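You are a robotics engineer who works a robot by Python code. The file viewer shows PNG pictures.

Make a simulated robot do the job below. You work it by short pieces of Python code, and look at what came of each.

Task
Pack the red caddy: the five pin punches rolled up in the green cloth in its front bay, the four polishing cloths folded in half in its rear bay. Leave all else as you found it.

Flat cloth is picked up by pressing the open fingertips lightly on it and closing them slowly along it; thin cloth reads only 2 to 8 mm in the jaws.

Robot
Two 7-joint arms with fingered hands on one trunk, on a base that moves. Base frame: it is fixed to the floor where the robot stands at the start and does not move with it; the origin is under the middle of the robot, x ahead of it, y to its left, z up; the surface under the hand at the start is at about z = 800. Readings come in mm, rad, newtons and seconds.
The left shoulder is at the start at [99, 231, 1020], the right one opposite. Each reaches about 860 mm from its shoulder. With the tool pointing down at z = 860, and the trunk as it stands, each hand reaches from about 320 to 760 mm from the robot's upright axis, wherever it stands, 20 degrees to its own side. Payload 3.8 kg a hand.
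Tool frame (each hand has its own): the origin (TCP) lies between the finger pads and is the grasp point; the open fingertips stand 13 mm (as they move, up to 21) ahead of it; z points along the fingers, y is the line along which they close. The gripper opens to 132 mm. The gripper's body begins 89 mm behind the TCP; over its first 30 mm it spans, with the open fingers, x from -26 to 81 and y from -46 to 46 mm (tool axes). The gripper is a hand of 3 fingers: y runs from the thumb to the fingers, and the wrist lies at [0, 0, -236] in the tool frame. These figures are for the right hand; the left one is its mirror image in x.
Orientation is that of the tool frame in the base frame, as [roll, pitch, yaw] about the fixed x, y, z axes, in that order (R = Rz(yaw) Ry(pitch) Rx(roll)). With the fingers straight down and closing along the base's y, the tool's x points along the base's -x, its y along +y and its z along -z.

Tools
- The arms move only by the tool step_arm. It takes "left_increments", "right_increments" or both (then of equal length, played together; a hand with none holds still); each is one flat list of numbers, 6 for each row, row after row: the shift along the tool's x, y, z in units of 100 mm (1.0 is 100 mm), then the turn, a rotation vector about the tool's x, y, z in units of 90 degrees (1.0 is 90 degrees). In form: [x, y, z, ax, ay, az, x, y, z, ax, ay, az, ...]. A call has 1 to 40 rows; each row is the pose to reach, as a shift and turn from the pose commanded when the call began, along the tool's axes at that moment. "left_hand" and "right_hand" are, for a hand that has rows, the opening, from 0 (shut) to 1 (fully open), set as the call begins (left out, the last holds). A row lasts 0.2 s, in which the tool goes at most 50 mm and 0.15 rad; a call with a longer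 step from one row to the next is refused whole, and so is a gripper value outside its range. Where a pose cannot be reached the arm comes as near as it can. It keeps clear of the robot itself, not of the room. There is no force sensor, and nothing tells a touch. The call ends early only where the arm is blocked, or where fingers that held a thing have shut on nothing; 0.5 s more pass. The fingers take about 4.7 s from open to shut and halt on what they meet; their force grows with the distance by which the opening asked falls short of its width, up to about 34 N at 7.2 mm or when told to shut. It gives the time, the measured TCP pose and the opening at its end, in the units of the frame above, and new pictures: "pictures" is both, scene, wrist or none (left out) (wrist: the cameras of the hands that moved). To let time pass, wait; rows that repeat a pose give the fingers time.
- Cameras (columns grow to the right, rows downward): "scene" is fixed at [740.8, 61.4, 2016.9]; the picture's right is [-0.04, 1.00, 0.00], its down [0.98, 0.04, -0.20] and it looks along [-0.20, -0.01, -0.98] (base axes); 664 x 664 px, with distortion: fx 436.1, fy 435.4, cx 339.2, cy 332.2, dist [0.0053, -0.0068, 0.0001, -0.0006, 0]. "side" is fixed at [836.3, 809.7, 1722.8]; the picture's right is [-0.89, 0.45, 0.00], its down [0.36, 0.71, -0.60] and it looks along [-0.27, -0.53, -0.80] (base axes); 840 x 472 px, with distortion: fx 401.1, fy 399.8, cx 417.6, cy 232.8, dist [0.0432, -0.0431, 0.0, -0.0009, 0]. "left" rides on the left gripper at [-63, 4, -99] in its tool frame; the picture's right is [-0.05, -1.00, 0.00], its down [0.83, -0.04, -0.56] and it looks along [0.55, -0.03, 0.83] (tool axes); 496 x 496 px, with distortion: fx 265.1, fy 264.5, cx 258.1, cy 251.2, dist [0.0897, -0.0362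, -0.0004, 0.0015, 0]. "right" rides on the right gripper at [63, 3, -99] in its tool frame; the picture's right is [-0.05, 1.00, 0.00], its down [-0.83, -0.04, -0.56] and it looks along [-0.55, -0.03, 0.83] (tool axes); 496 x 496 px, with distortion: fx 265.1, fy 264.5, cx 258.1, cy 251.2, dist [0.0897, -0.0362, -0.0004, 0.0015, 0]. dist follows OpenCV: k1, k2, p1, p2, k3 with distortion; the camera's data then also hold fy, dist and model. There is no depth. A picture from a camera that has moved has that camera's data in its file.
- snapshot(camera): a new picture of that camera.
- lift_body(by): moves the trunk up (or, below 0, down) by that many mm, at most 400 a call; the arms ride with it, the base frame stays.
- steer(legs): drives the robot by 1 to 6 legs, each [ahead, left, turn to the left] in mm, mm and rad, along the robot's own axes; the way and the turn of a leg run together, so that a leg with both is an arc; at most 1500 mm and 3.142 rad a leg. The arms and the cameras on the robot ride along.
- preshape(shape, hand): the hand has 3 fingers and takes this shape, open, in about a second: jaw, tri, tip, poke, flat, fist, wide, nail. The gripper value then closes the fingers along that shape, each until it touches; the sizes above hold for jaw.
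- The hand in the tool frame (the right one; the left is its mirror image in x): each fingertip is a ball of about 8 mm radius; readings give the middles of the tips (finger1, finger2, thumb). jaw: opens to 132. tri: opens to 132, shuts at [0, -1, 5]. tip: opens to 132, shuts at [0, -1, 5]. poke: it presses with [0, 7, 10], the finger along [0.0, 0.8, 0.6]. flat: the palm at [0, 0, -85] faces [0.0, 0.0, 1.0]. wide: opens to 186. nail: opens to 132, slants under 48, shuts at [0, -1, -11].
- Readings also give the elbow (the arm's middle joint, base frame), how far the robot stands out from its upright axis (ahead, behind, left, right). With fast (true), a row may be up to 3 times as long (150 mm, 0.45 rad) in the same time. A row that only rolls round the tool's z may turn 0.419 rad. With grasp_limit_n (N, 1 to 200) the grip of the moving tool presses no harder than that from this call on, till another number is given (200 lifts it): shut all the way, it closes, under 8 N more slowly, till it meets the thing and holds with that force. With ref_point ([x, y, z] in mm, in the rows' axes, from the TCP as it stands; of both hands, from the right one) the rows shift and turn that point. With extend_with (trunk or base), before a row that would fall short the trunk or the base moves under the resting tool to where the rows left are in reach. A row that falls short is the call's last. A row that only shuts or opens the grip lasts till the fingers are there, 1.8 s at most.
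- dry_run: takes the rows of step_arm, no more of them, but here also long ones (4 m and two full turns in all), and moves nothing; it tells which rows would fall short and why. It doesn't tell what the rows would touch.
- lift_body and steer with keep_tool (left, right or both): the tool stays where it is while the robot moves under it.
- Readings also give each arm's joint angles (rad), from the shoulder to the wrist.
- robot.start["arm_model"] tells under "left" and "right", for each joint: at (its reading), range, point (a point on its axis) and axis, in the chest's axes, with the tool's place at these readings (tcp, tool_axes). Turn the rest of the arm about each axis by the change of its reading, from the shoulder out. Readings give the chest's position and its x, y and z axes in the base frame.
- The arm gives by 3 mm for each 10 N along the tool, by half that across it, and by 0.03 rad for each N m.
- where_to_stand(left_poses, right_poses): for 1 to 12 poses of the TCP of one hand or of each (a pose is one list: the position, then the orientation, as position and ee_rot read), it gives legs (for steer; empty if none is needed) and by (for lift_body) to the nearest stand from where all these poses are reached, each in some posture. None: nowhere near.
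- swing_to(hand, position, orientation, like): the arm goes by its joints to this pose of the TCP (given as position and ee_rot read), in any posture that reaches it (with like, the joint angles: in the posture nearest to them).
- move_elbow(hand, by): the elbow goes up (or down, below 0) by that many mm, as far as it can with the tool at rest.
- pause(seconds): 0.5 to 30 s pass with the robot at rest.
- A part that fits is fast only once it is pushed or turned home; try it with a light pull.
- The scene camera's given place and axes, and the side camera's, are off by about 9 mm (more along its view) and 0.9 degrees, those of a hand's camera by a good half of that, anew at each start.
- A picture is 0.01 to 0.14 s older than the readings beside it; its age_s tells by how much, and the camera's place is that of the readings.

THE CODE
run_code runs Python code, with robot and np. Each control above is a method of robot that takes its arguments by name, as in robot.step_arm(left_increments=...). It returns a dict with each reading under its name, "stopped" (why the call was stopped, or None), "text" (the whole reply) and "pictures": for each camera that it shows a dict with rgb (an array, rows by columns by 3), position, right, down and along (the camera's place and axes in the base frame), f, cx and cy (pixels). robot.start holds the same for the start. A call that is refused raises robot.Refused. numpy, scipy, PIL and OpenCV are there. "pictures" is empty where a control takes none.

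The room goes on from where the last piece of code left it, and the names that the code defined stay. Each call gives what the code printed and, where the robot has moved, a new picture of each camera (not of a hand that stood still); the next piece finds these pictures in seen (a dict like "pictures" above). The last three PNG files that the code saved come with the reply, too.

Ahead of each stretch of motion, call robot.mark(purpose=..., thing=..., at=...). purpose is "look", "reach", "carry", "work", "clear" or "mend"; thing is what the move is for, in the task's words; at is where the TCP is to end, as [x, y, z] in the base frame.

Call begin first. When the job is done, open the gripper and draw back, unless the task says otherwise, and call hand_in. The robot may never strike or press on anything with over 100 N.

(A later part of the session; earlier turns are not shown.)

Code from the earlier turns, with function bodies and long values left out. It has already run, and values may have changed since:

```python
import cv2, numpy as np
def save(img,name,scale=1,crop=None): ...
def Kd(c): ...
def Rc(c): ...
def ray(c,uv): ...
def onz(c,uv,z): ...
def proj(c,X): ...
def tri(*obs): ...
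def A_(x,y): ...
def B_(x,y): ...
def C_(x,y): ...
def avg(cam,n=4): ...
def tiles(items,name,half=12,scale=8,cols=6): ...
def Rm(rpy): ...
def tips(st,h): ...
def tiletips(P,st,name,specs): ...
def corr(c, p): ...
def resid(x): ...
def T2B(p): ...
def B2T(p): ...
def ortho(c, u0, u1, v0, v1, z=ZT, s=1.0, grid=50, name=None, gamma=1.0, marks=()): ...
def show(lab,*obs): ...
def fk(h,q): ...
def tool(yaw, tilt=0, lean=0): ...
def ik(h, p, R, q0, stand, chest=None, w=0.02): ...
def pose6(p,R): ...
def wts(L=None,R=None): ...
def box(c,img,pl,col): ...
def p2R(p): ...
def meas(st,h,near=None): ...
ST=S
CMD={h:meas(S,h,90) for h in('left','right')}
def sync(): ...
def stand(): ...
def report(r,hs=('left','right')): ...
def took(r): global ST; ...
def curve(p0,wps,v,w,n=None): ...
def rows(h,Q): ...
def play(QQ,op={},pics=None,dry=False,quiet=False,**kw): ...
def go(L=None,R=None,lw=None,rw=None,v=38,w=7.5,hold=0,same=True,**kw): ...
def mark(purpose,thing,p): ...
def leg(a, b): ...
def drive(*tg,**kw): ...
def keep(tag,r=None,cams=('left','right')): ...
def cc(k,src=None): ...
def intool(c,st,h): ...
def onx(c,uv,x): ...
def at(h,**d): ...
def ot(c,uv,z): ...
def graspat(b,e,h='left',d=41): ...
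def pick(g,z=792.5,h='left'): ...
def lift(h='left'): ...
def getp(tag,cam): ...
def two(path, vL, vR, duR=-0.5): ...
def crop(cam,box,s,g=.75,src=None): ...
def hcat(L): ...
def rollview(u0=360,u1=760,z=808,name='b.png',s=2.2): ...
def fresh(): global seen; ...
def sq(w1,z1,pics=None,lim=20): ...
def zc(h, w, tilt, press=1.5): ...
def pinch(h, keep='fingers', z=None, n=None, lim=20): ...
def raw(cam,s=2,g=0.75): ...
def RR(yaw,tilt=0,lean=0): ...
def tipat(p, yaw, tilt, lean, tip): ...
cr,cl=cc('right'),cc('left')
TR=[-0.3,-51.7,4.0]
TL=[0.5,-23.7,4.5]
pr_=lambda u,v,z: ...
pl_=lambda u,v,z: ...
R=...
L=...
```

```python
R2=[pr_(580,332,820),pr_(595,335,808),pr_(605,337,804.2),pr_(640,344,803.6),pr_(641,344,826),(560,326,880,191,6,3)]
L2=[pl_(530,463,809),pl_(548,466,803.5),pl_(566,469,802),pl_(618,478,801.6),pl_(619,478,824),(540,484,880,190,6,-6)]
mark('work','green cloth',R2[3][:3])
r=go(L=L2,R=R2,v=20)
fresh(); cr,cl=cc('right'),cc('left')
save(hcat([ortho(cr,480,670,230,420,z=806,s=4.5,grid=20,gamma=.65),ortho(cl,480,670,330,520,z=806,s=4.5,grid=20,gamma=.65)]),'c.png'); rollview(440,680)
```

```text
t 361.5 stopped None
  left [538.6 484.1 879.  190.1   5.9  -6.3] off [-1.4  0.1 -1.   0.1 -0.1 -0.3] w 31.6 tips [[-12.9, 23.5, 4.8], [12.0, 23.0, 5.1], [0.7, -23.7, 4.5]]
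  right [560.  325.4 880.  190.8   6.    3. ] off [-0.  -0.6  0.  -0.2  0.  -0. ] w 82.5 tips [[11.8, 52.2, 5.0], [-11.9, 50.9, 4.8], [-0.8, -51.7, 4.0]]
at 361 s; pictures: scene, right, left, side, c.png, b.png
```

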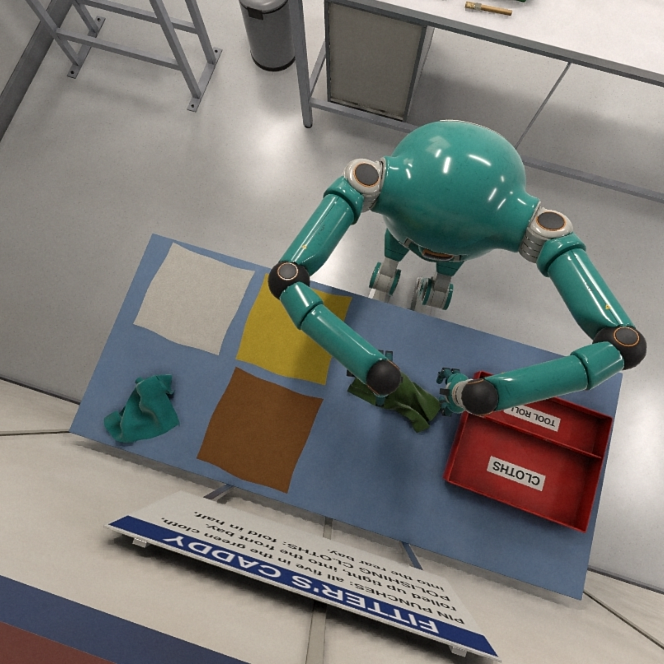

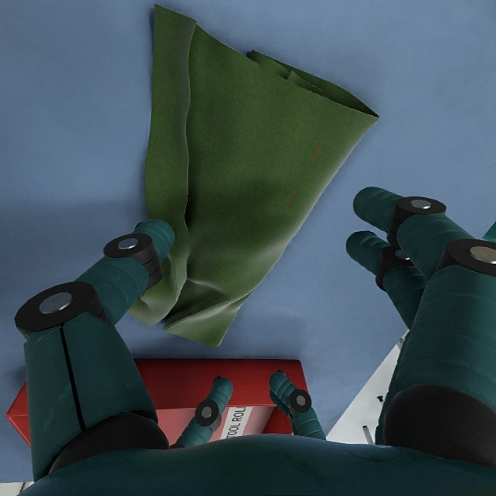

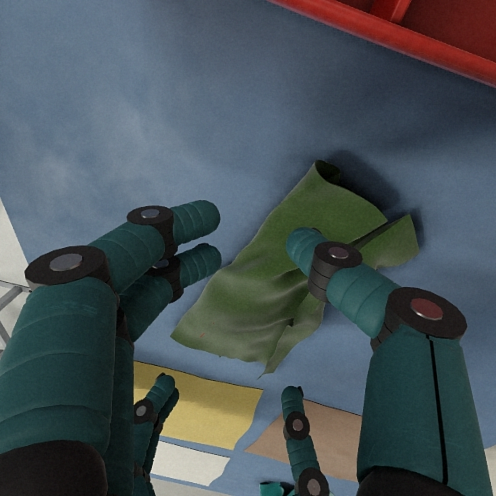

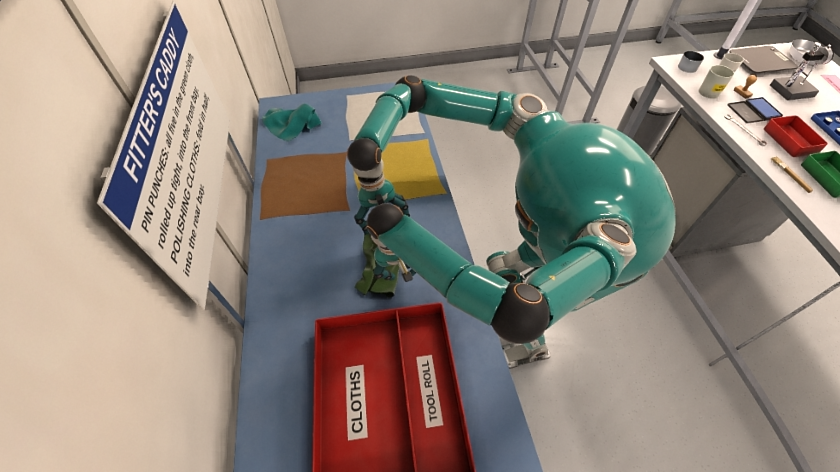

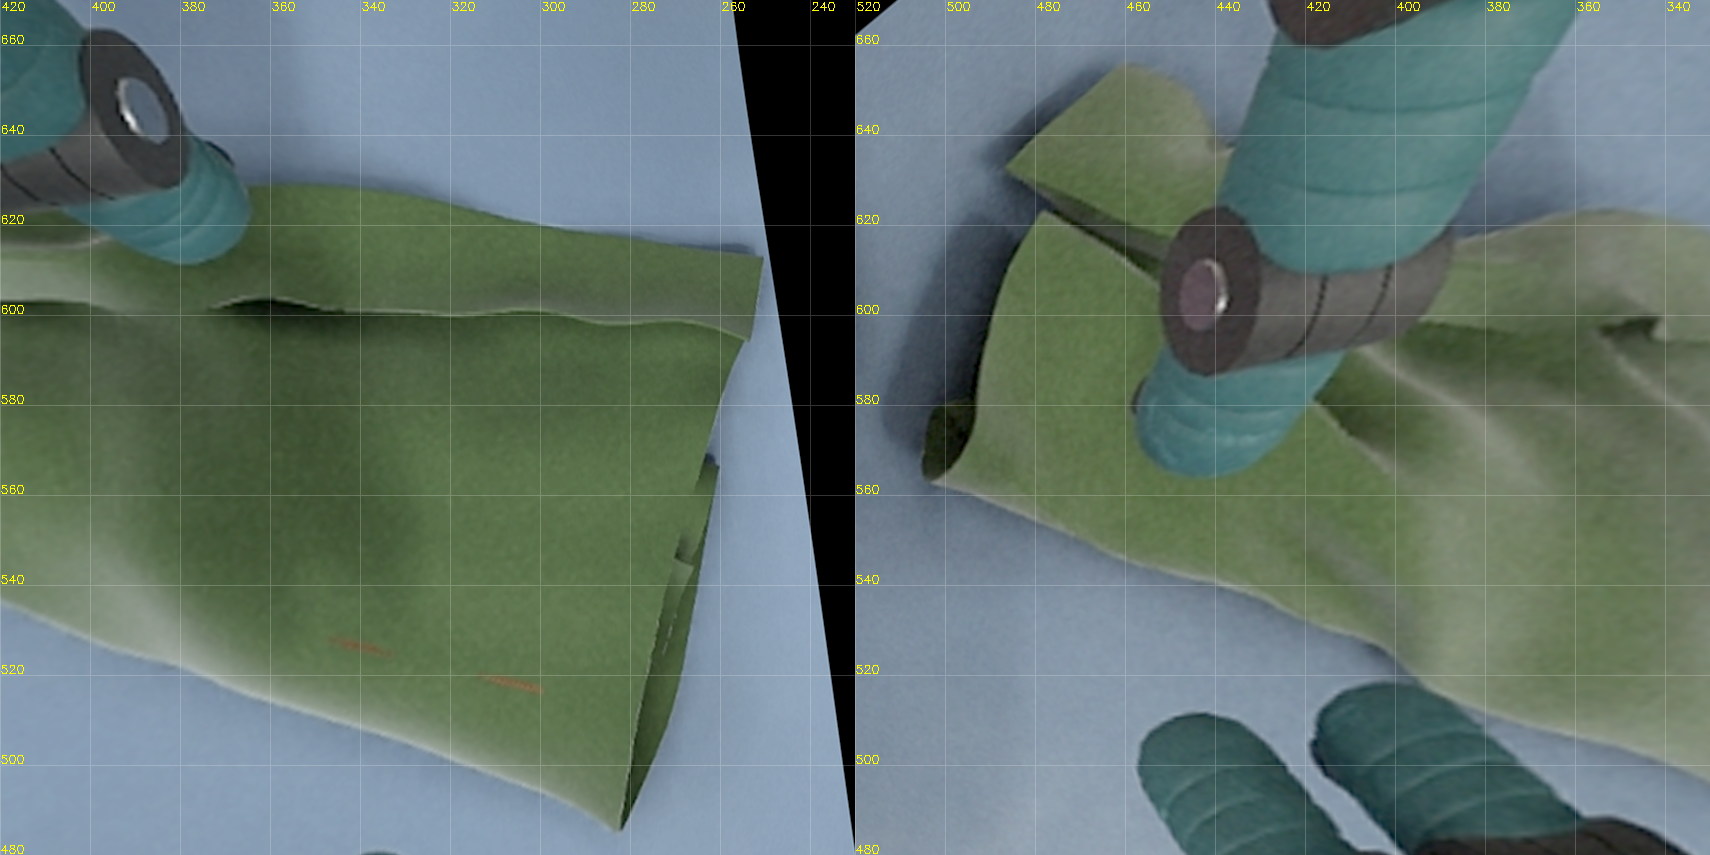

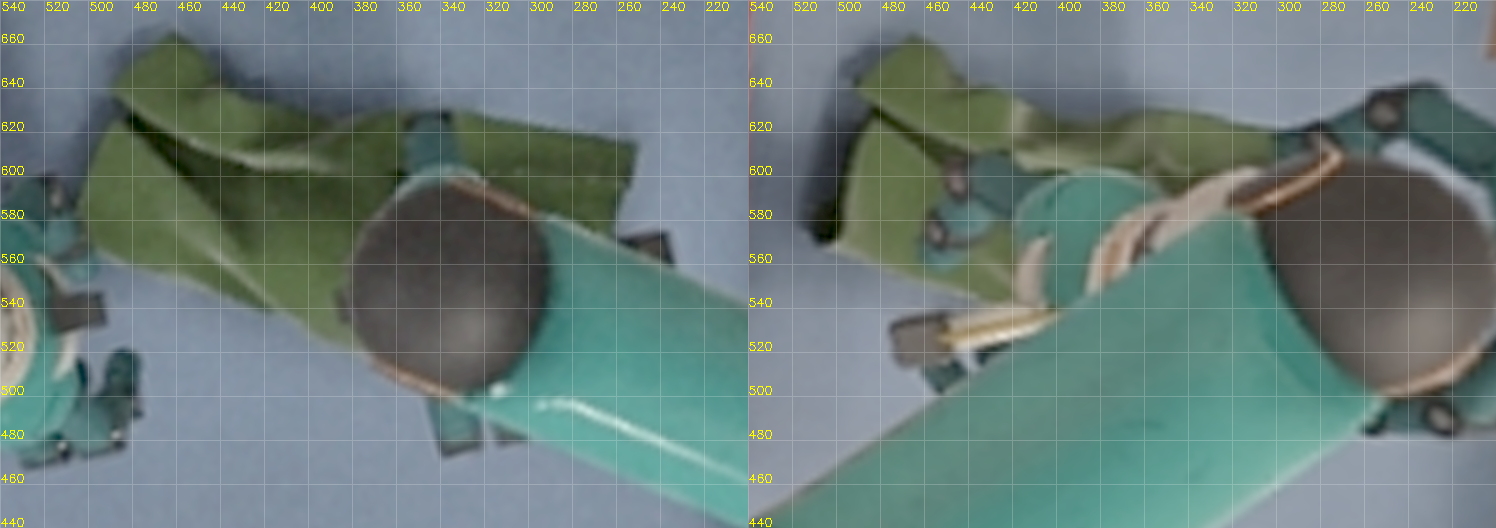

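```python
G=np.array([538,346,814.4,166,0,0.])
Rw=[G+[6,-4,34,4,1,0],G+[0,0,14,0,0,0],G]; Lw=[(572,512,880,172,3,-8)]
go(L=Lw,R=Rw,dry=True)
mark('reach','pin punches rolled in the green cloth',G[:3])
r=go(L=Lw,R=Rw,v=22)
fresh(); save(hcat([crop('left',(100,100,450,496),2.3),crop('right',(50,0,450,450),2.02)]),'a.png')
```

```text
6 rows: every row is in reach
left fingertips at the last pose, as now bent (base frame): [[671.0, 359.0, 874.0], [662.0, 337.0, 877.0], [710.0, 329.0, 875.0]]
right fingertips at the last pose, as now bent (base frame): [[561.0, 203.0, 809.0], [573.0, 224.0, 809.0], [657.0, 162.0, 810.0]]
t 363.4 stopped None
  left [571.3 512.5 879.2 171.9   3.1  -8.1] off [-0.7  0.5 -0.8 -0.1  0.1 -0.1] w 31.6 tips [[-12.9, 23.5, 4.8], [12.0, 23.0, 5.1], [0.7, -23.7, 4.5]]
  right [538.4 346.1 814.9 166.1  -0.2  -0.2] off [ 0.4  0.1  0.5  0.1 -0.2 -0.2] w 84.0 tips [[11.8, 52.2, 5.0], [-11.9, 50.9, 4.8], [0.5, -52.7, 4.8]]
at 363 s; pictures: scene, right, left, side, a.png
```

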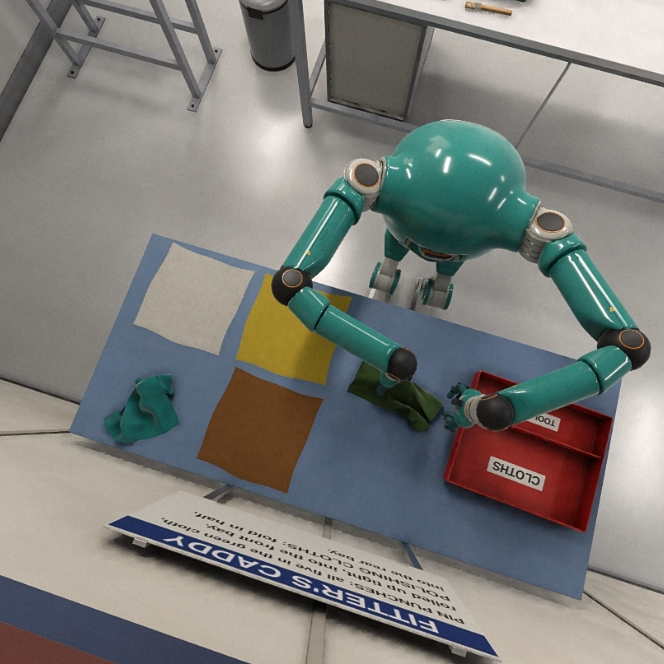

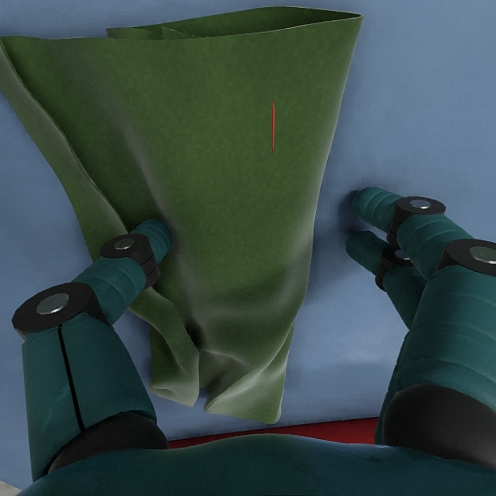

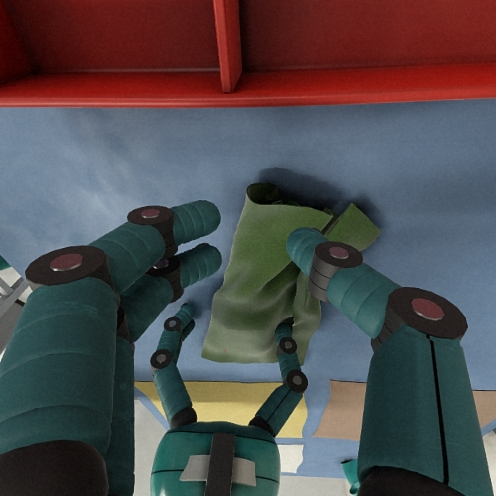

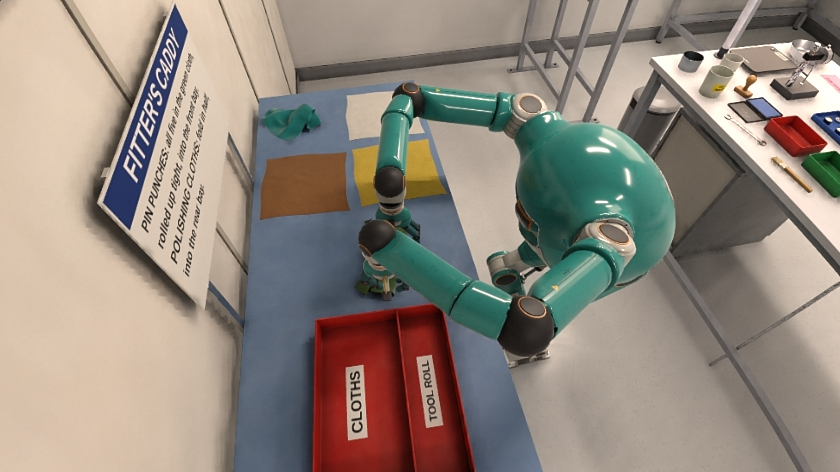

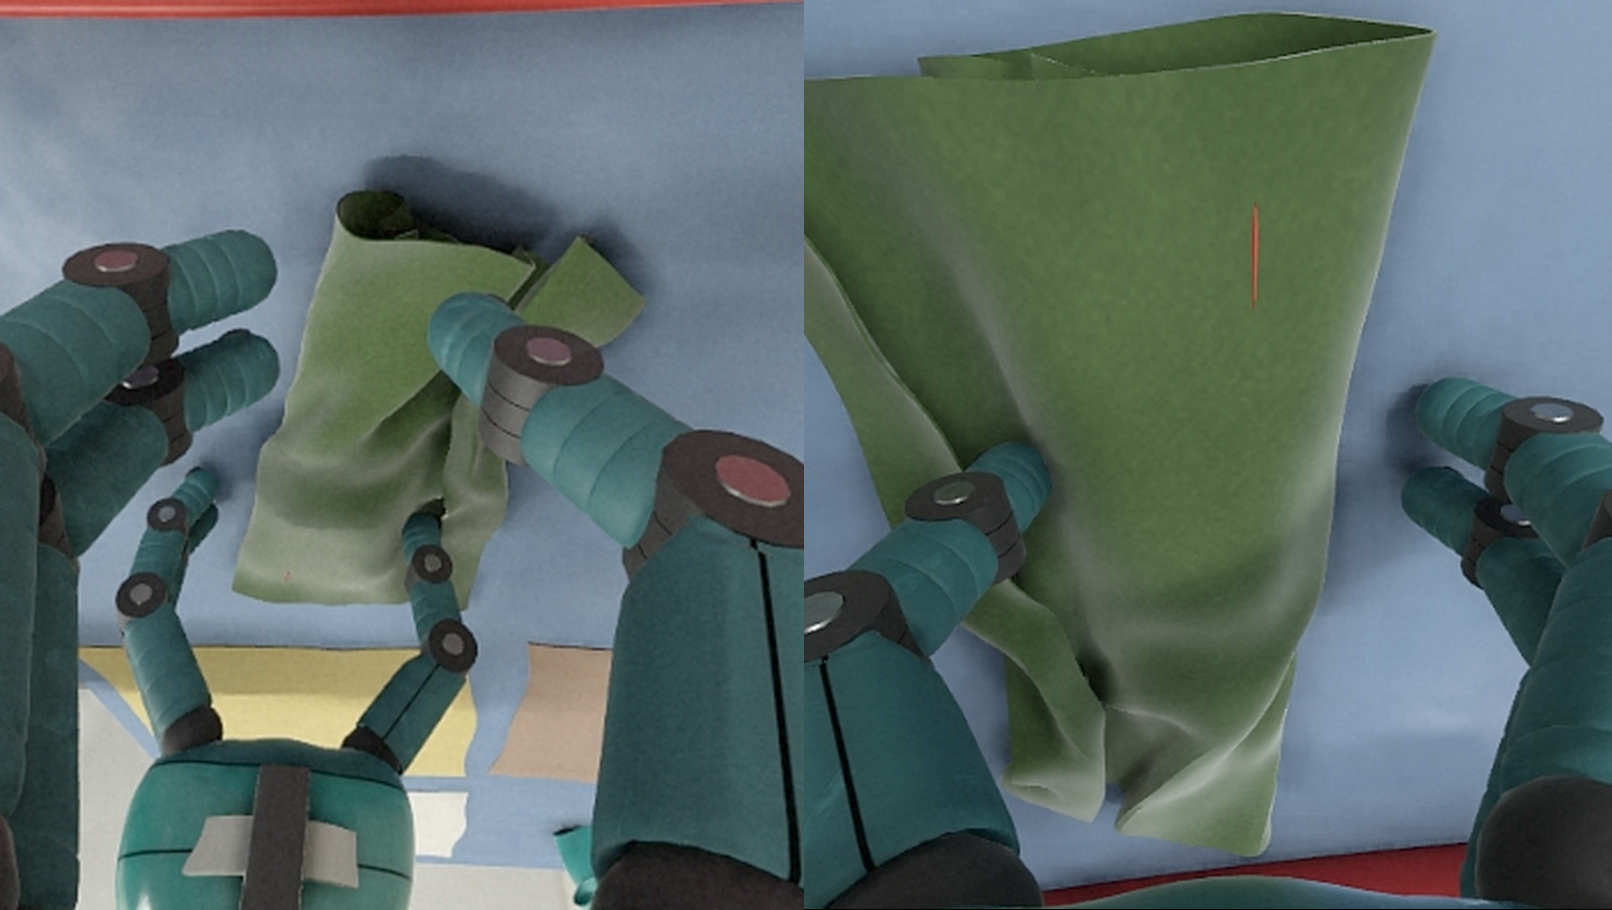

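```python
def closeto(h,w1,keep='thumb',z=None,extra=1):
    w=ST[h+'_width']; p=CMD[h].copy(); y=np.array([np.cos(np.radians(p[3])),np.sin(np.radians(p[3]))])
    s={'fingers':1,'thumb':-1,None:0}[keep]; n=int(np.ceil(abs(w-w1)/5.6))
    k=np.r_[np.linspace(1/n,1,n),[1]*extra]; Q=np.array([p]*len(k)); Q[:,:2]+=s*k[:,None]*y*(w-w1)/2
    if z is not None: Q[:,2]=z
    return Q
mark('reach','pin punches rolled in the green cloth',(552,342,814))
r=play({'right':closeto('right',54)},{'right':54},grasp_limit_n=16)
fresh(); save(hcat([crop('left',(100,100,450,496),2.3),crop('right',(50,0,450,450),2.02)]),'a.png')
```

```text
t 365.3 stopped None
  right [552.8 342.3 815.8 166.1   0.1  -0.1] off [ 0.2 -0.1  1.4  0.1  0.1 -0.1] w 53.0 tips [[11.9, 35.7, 4.7], [-12.1, 33.7, 5.6], [-0.2, -34.8, 3.6]]
at 365 s; pictures: scene, right, side, a.png
```

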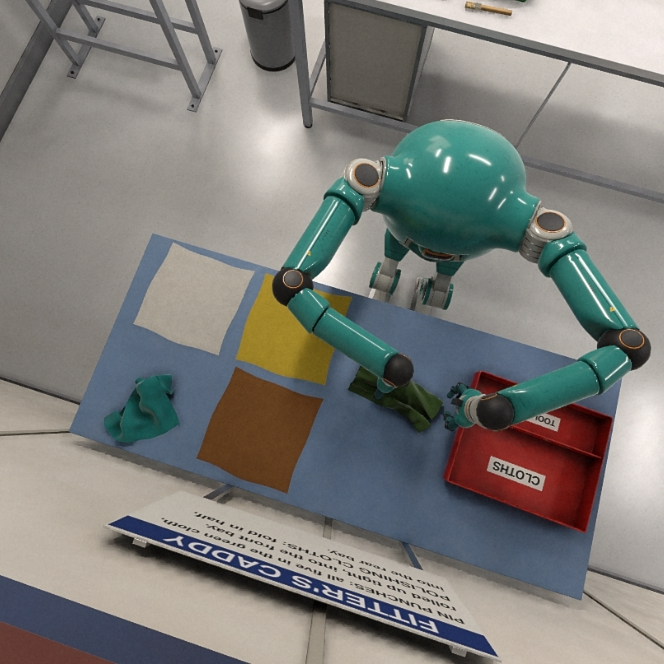

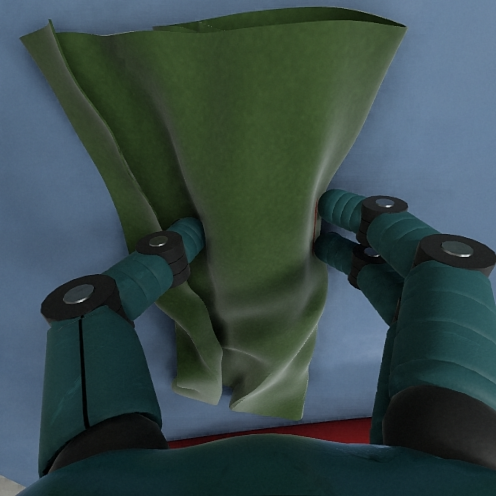

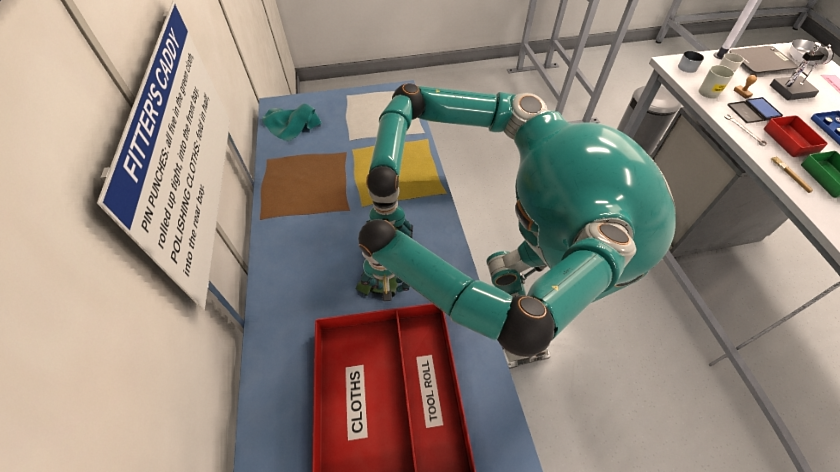

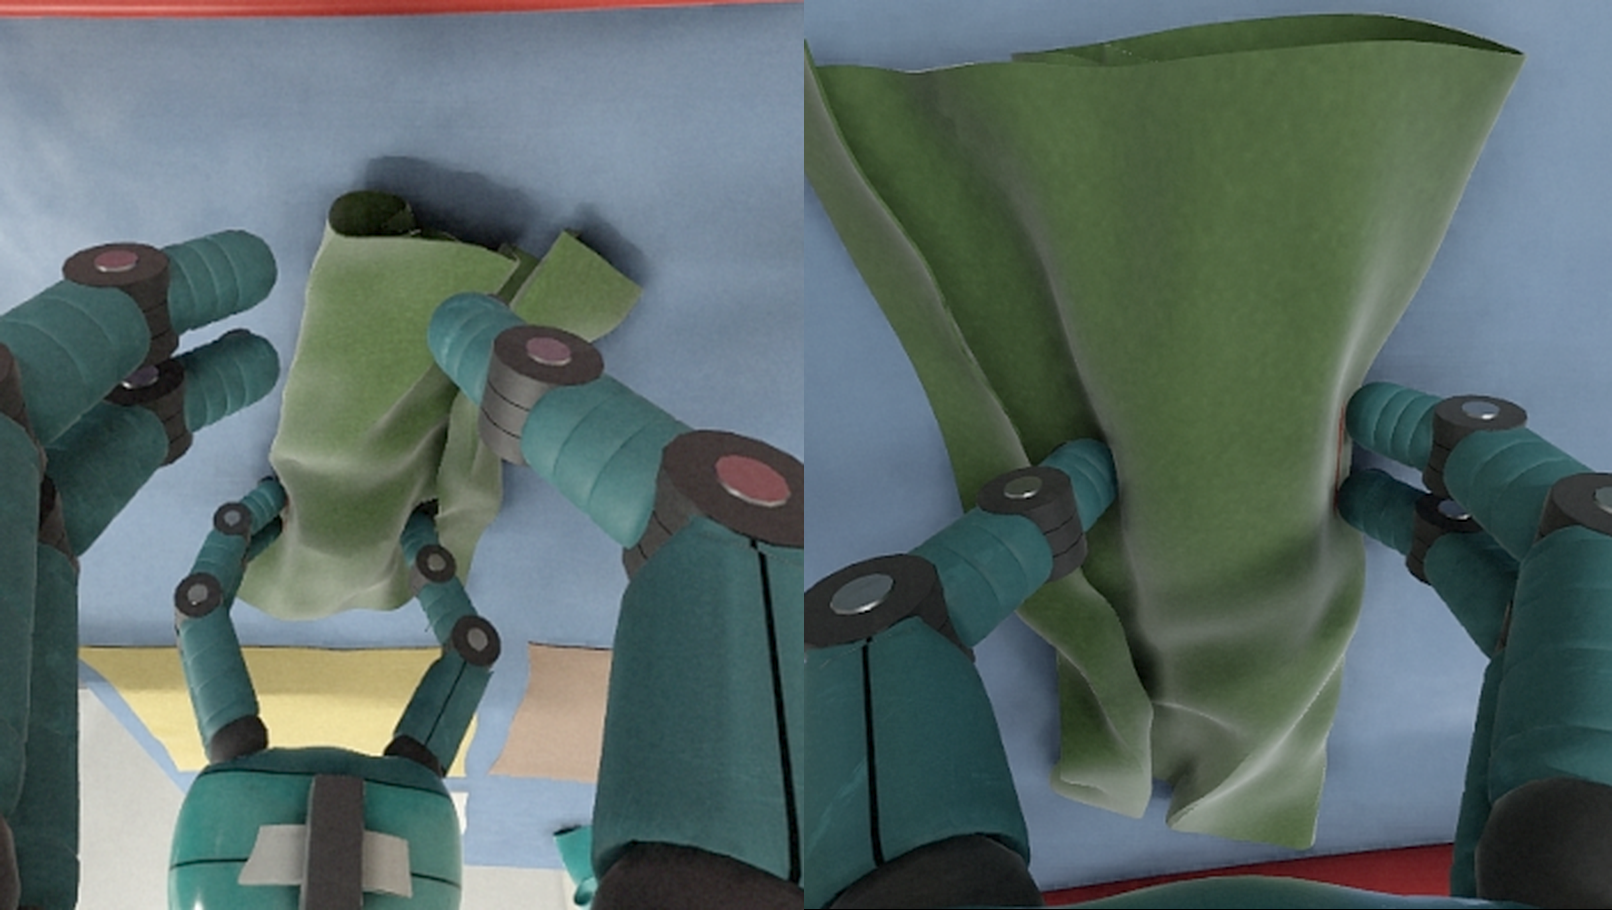

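```python
r=play({'right':closeto('right',36,extra=2)},{'right':36},grasp_limit_n=16)
fresh(); save(hcat([crop('left',(100,100,450,496),2.3),crop('right',(50,0,450,450),2.02)]),'a.png')
```

```text
t 366.8 stopped None
  right [560.5 340.6 815.6 166.1   0.2  -0.3] off [-0.3  0.3  1.2  0.1  0.2 -0.3] w 53.0 tips [[11.9, 35.7, 4.7], [-12.1, 33.7, 5.6], [-0.2, -34.8, 3.6]]
at 367 s; pictures: scene, right, side, a.png
```

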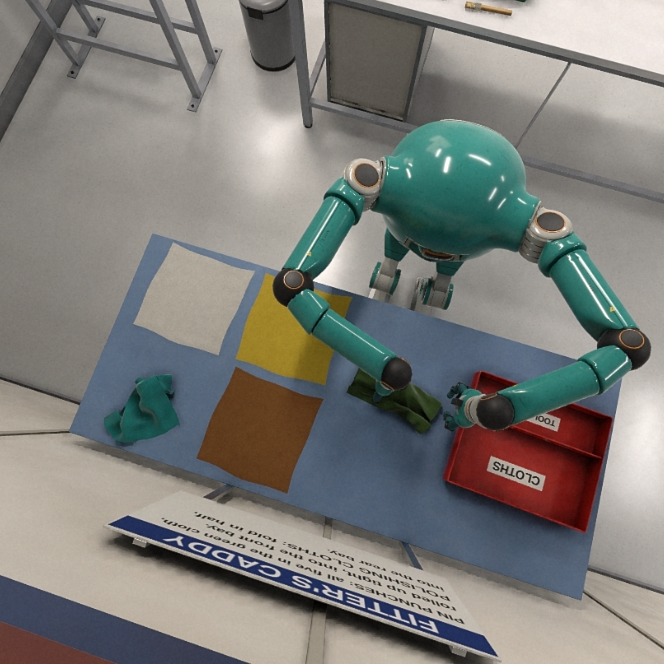

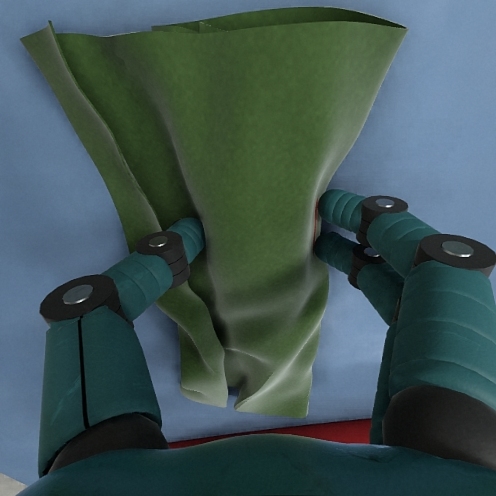

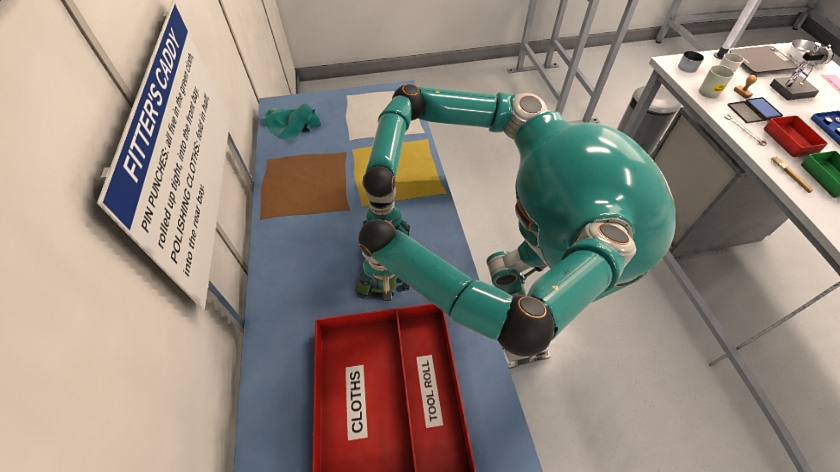

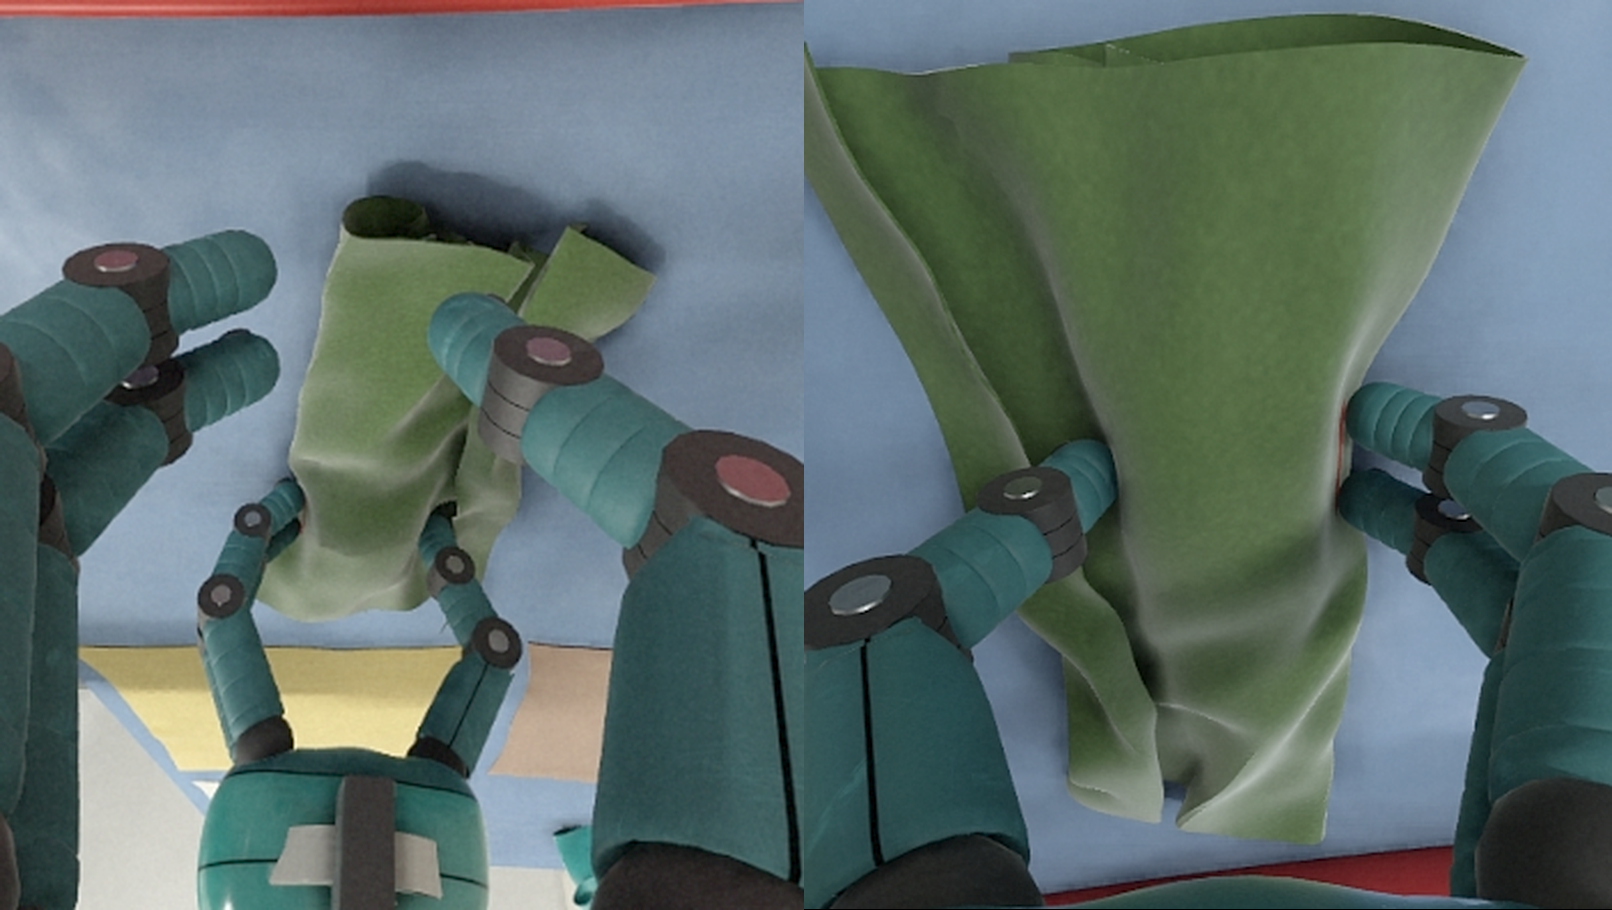

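```python
r=play({'right':np.array([CMD['right']]*6)},{'right':0},grasp_limit_n=34)
fresh(); save(hcat([crop('left',(100,100,450,496),2.3),crop('right',(50,0,450,450),2.02)]),'a.png')
```

```text
t 368.2 stopped None
  right [560.5 340.6 815.6 166.1   0.2  -0.3] off [-0.3  0.3  1.2  0.1  0.2 -0.3] w 53.0 tips [[11.9, 35.7, 4.7], [-12.1, 33.7, 5.6], [-0.2, -34.8, 3.6]]
at 368 s; pictures: scene, side, a.png
```

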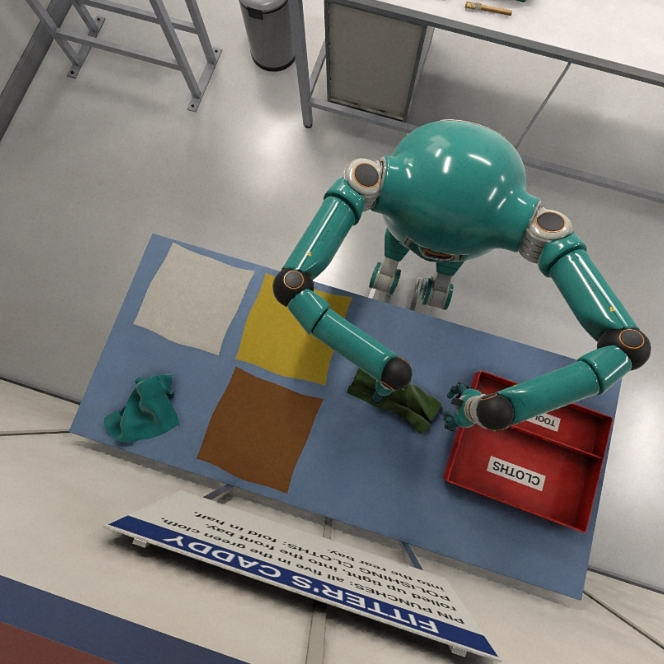

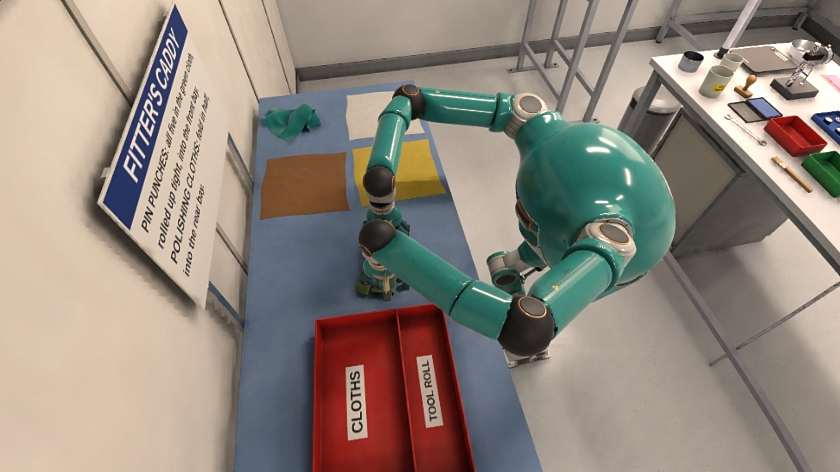

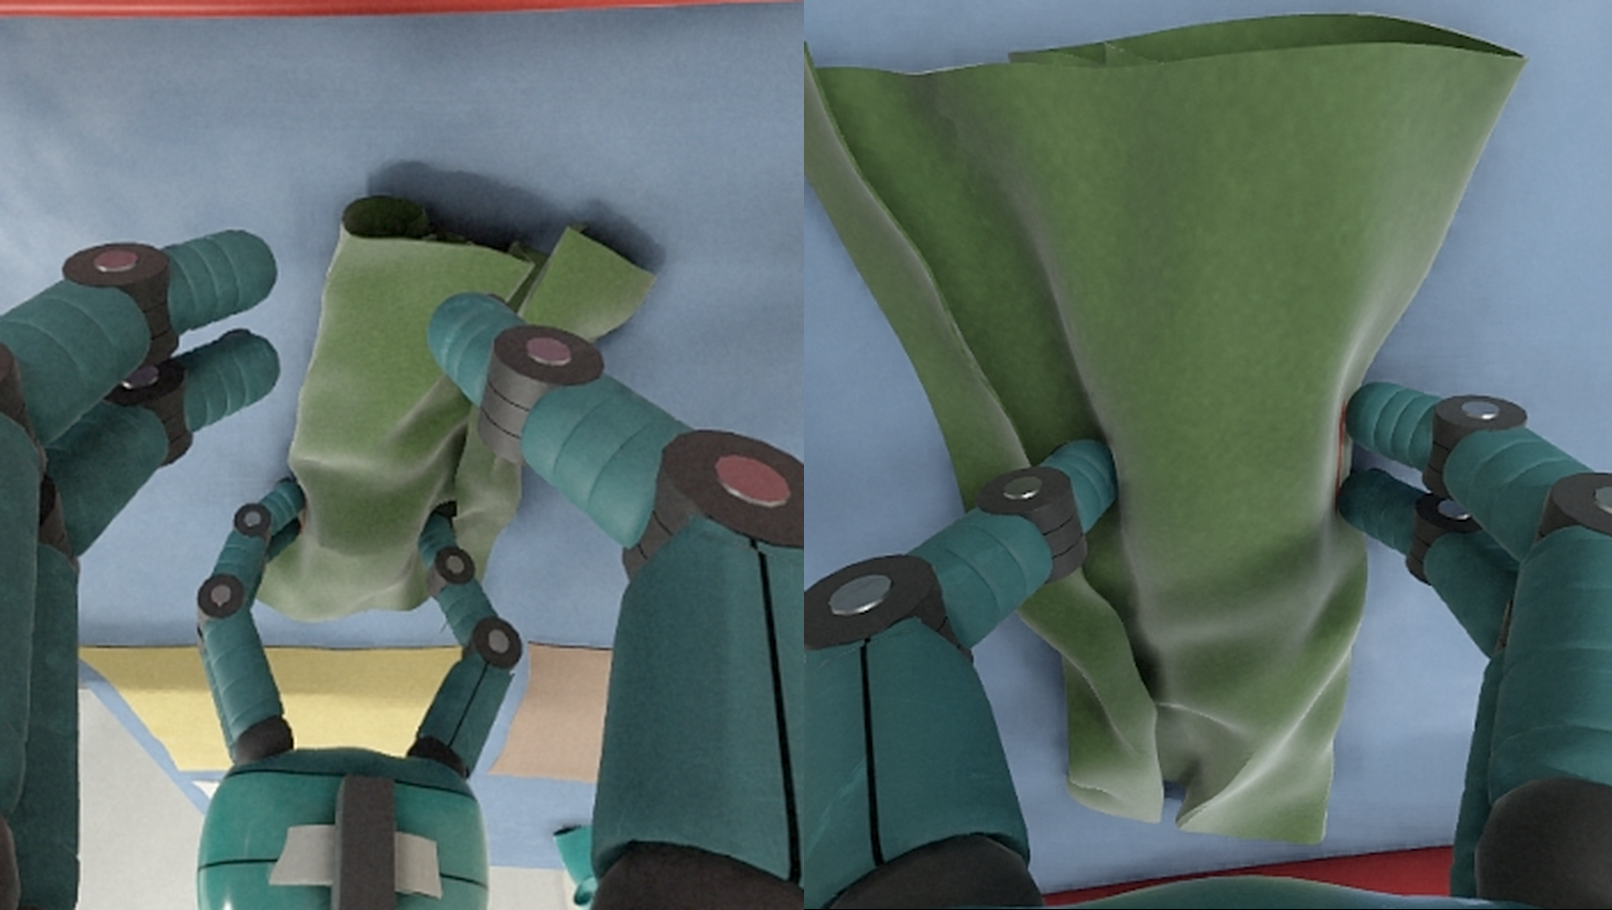

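```python
mark('carry','pin punches rolled in the green cloth',at('right',dz=16)[:3])
r=go(R=[at('right',dz=17)],v=6)
fresh(); save(hcat([crop('left',(100,100,450,496),2.3),crop('right',(50,0,450,450),2.02)]),'a.png')
```

```text
t 369.7 stopped None
  right [561.1 340.7 831.6 166.1   0.   -0.3] off [ 0.3  0.4  0.2  0.1  0.  -0.3] w 30.7 tips [[12.3, 19.5, 2.7], [-11.7, 18.5, 4.5], [-0.2, -19.5, 2.0]]
at 371 s; pictures: scene, right, side, a.png
```

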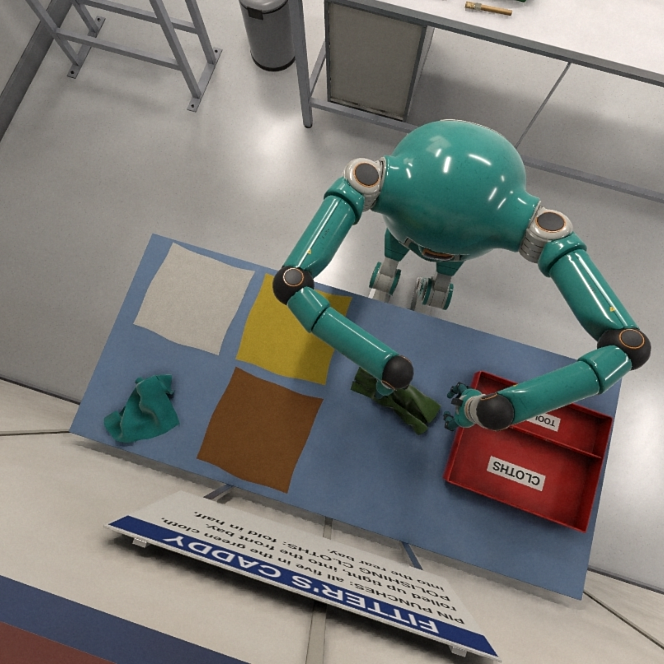

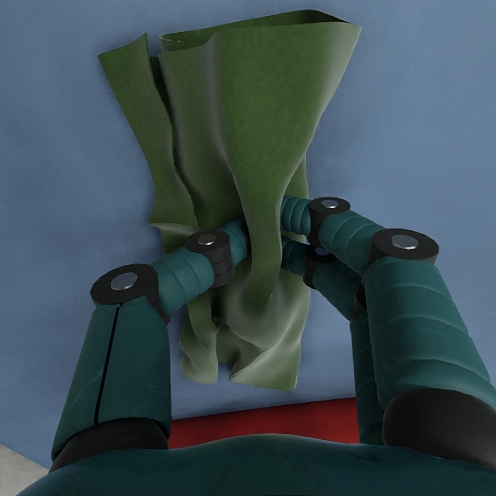

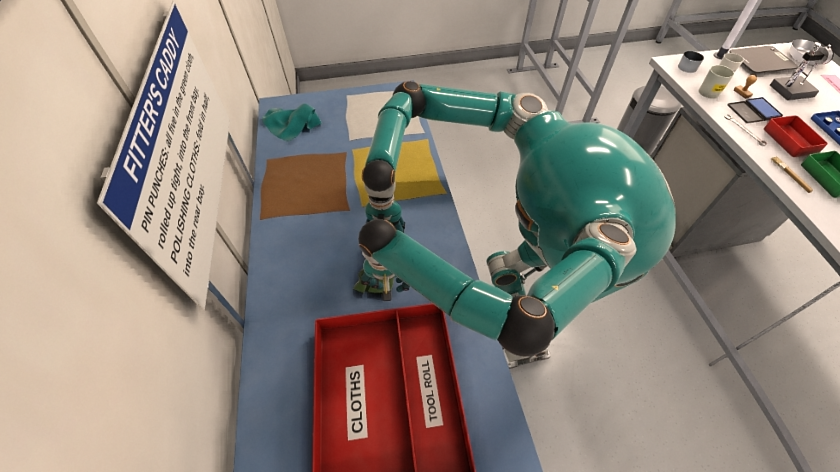

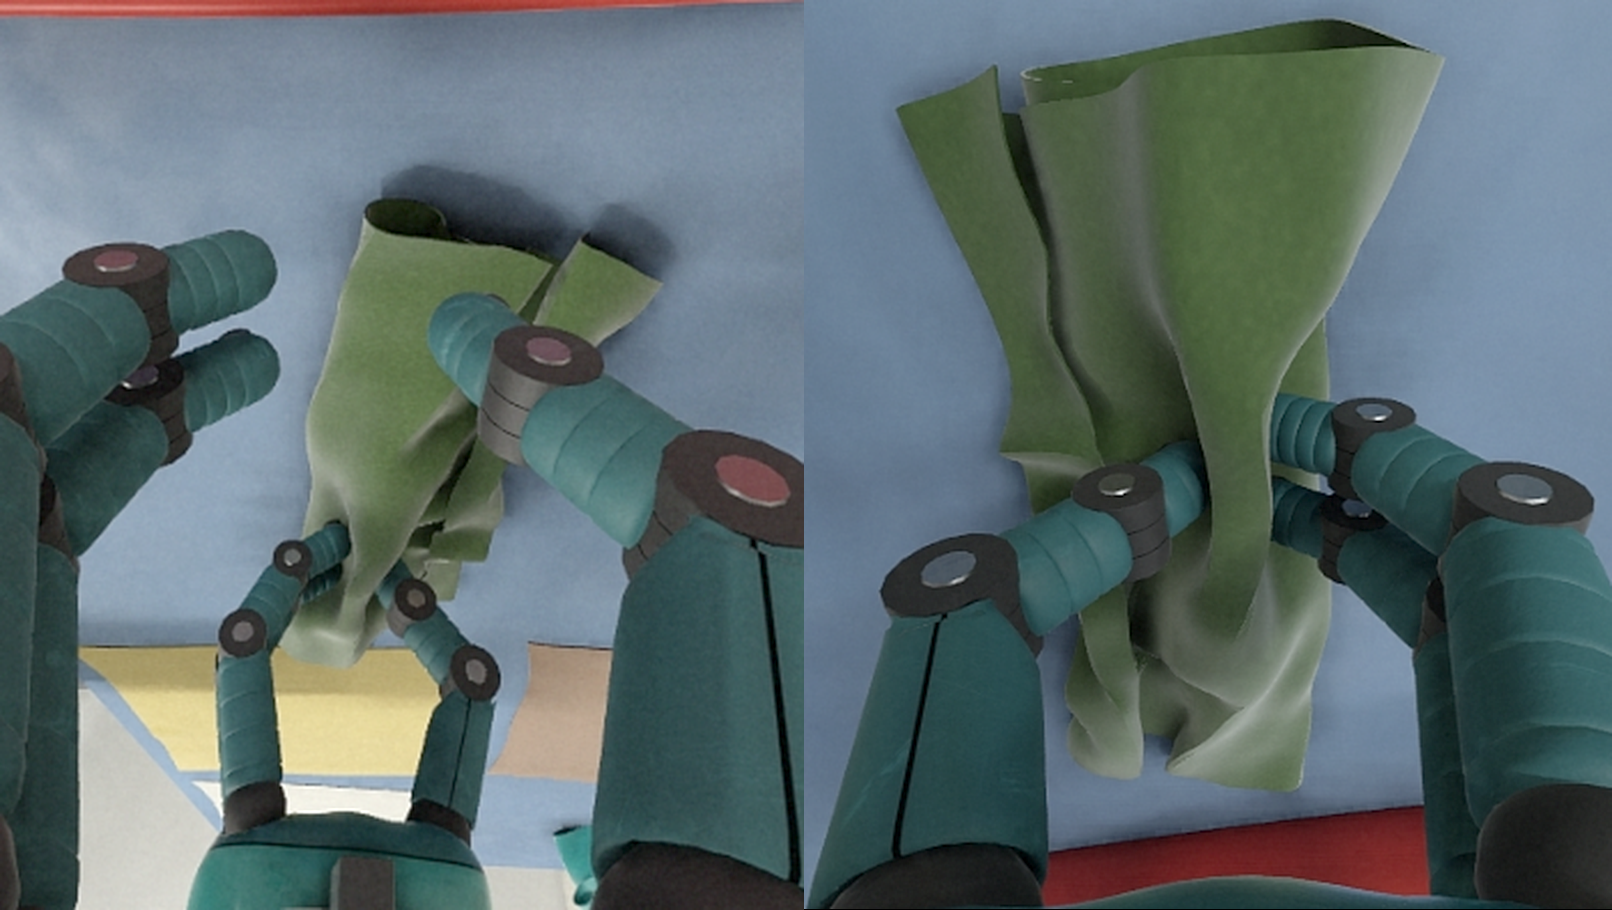

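```python
s=robot.snapshot(camera='right'); print([k for k in s.keys()]); print(s['text'][:1500])
cr,cl=cc('right'),cc('left')
save(hcat([ortho(cr,480,660,250,430,z=812,s=4.7,grid=20,gamma=.65),ortho(cl,480,660,330,520,z=812,s=4.7,grid=20,gamma=.65)]),'c.png'); rollview(440,680)
```

```text
['stopped', 'text', 'taken', 'pictures']
taken
at 371 s; pictures: c.png, b.png
```

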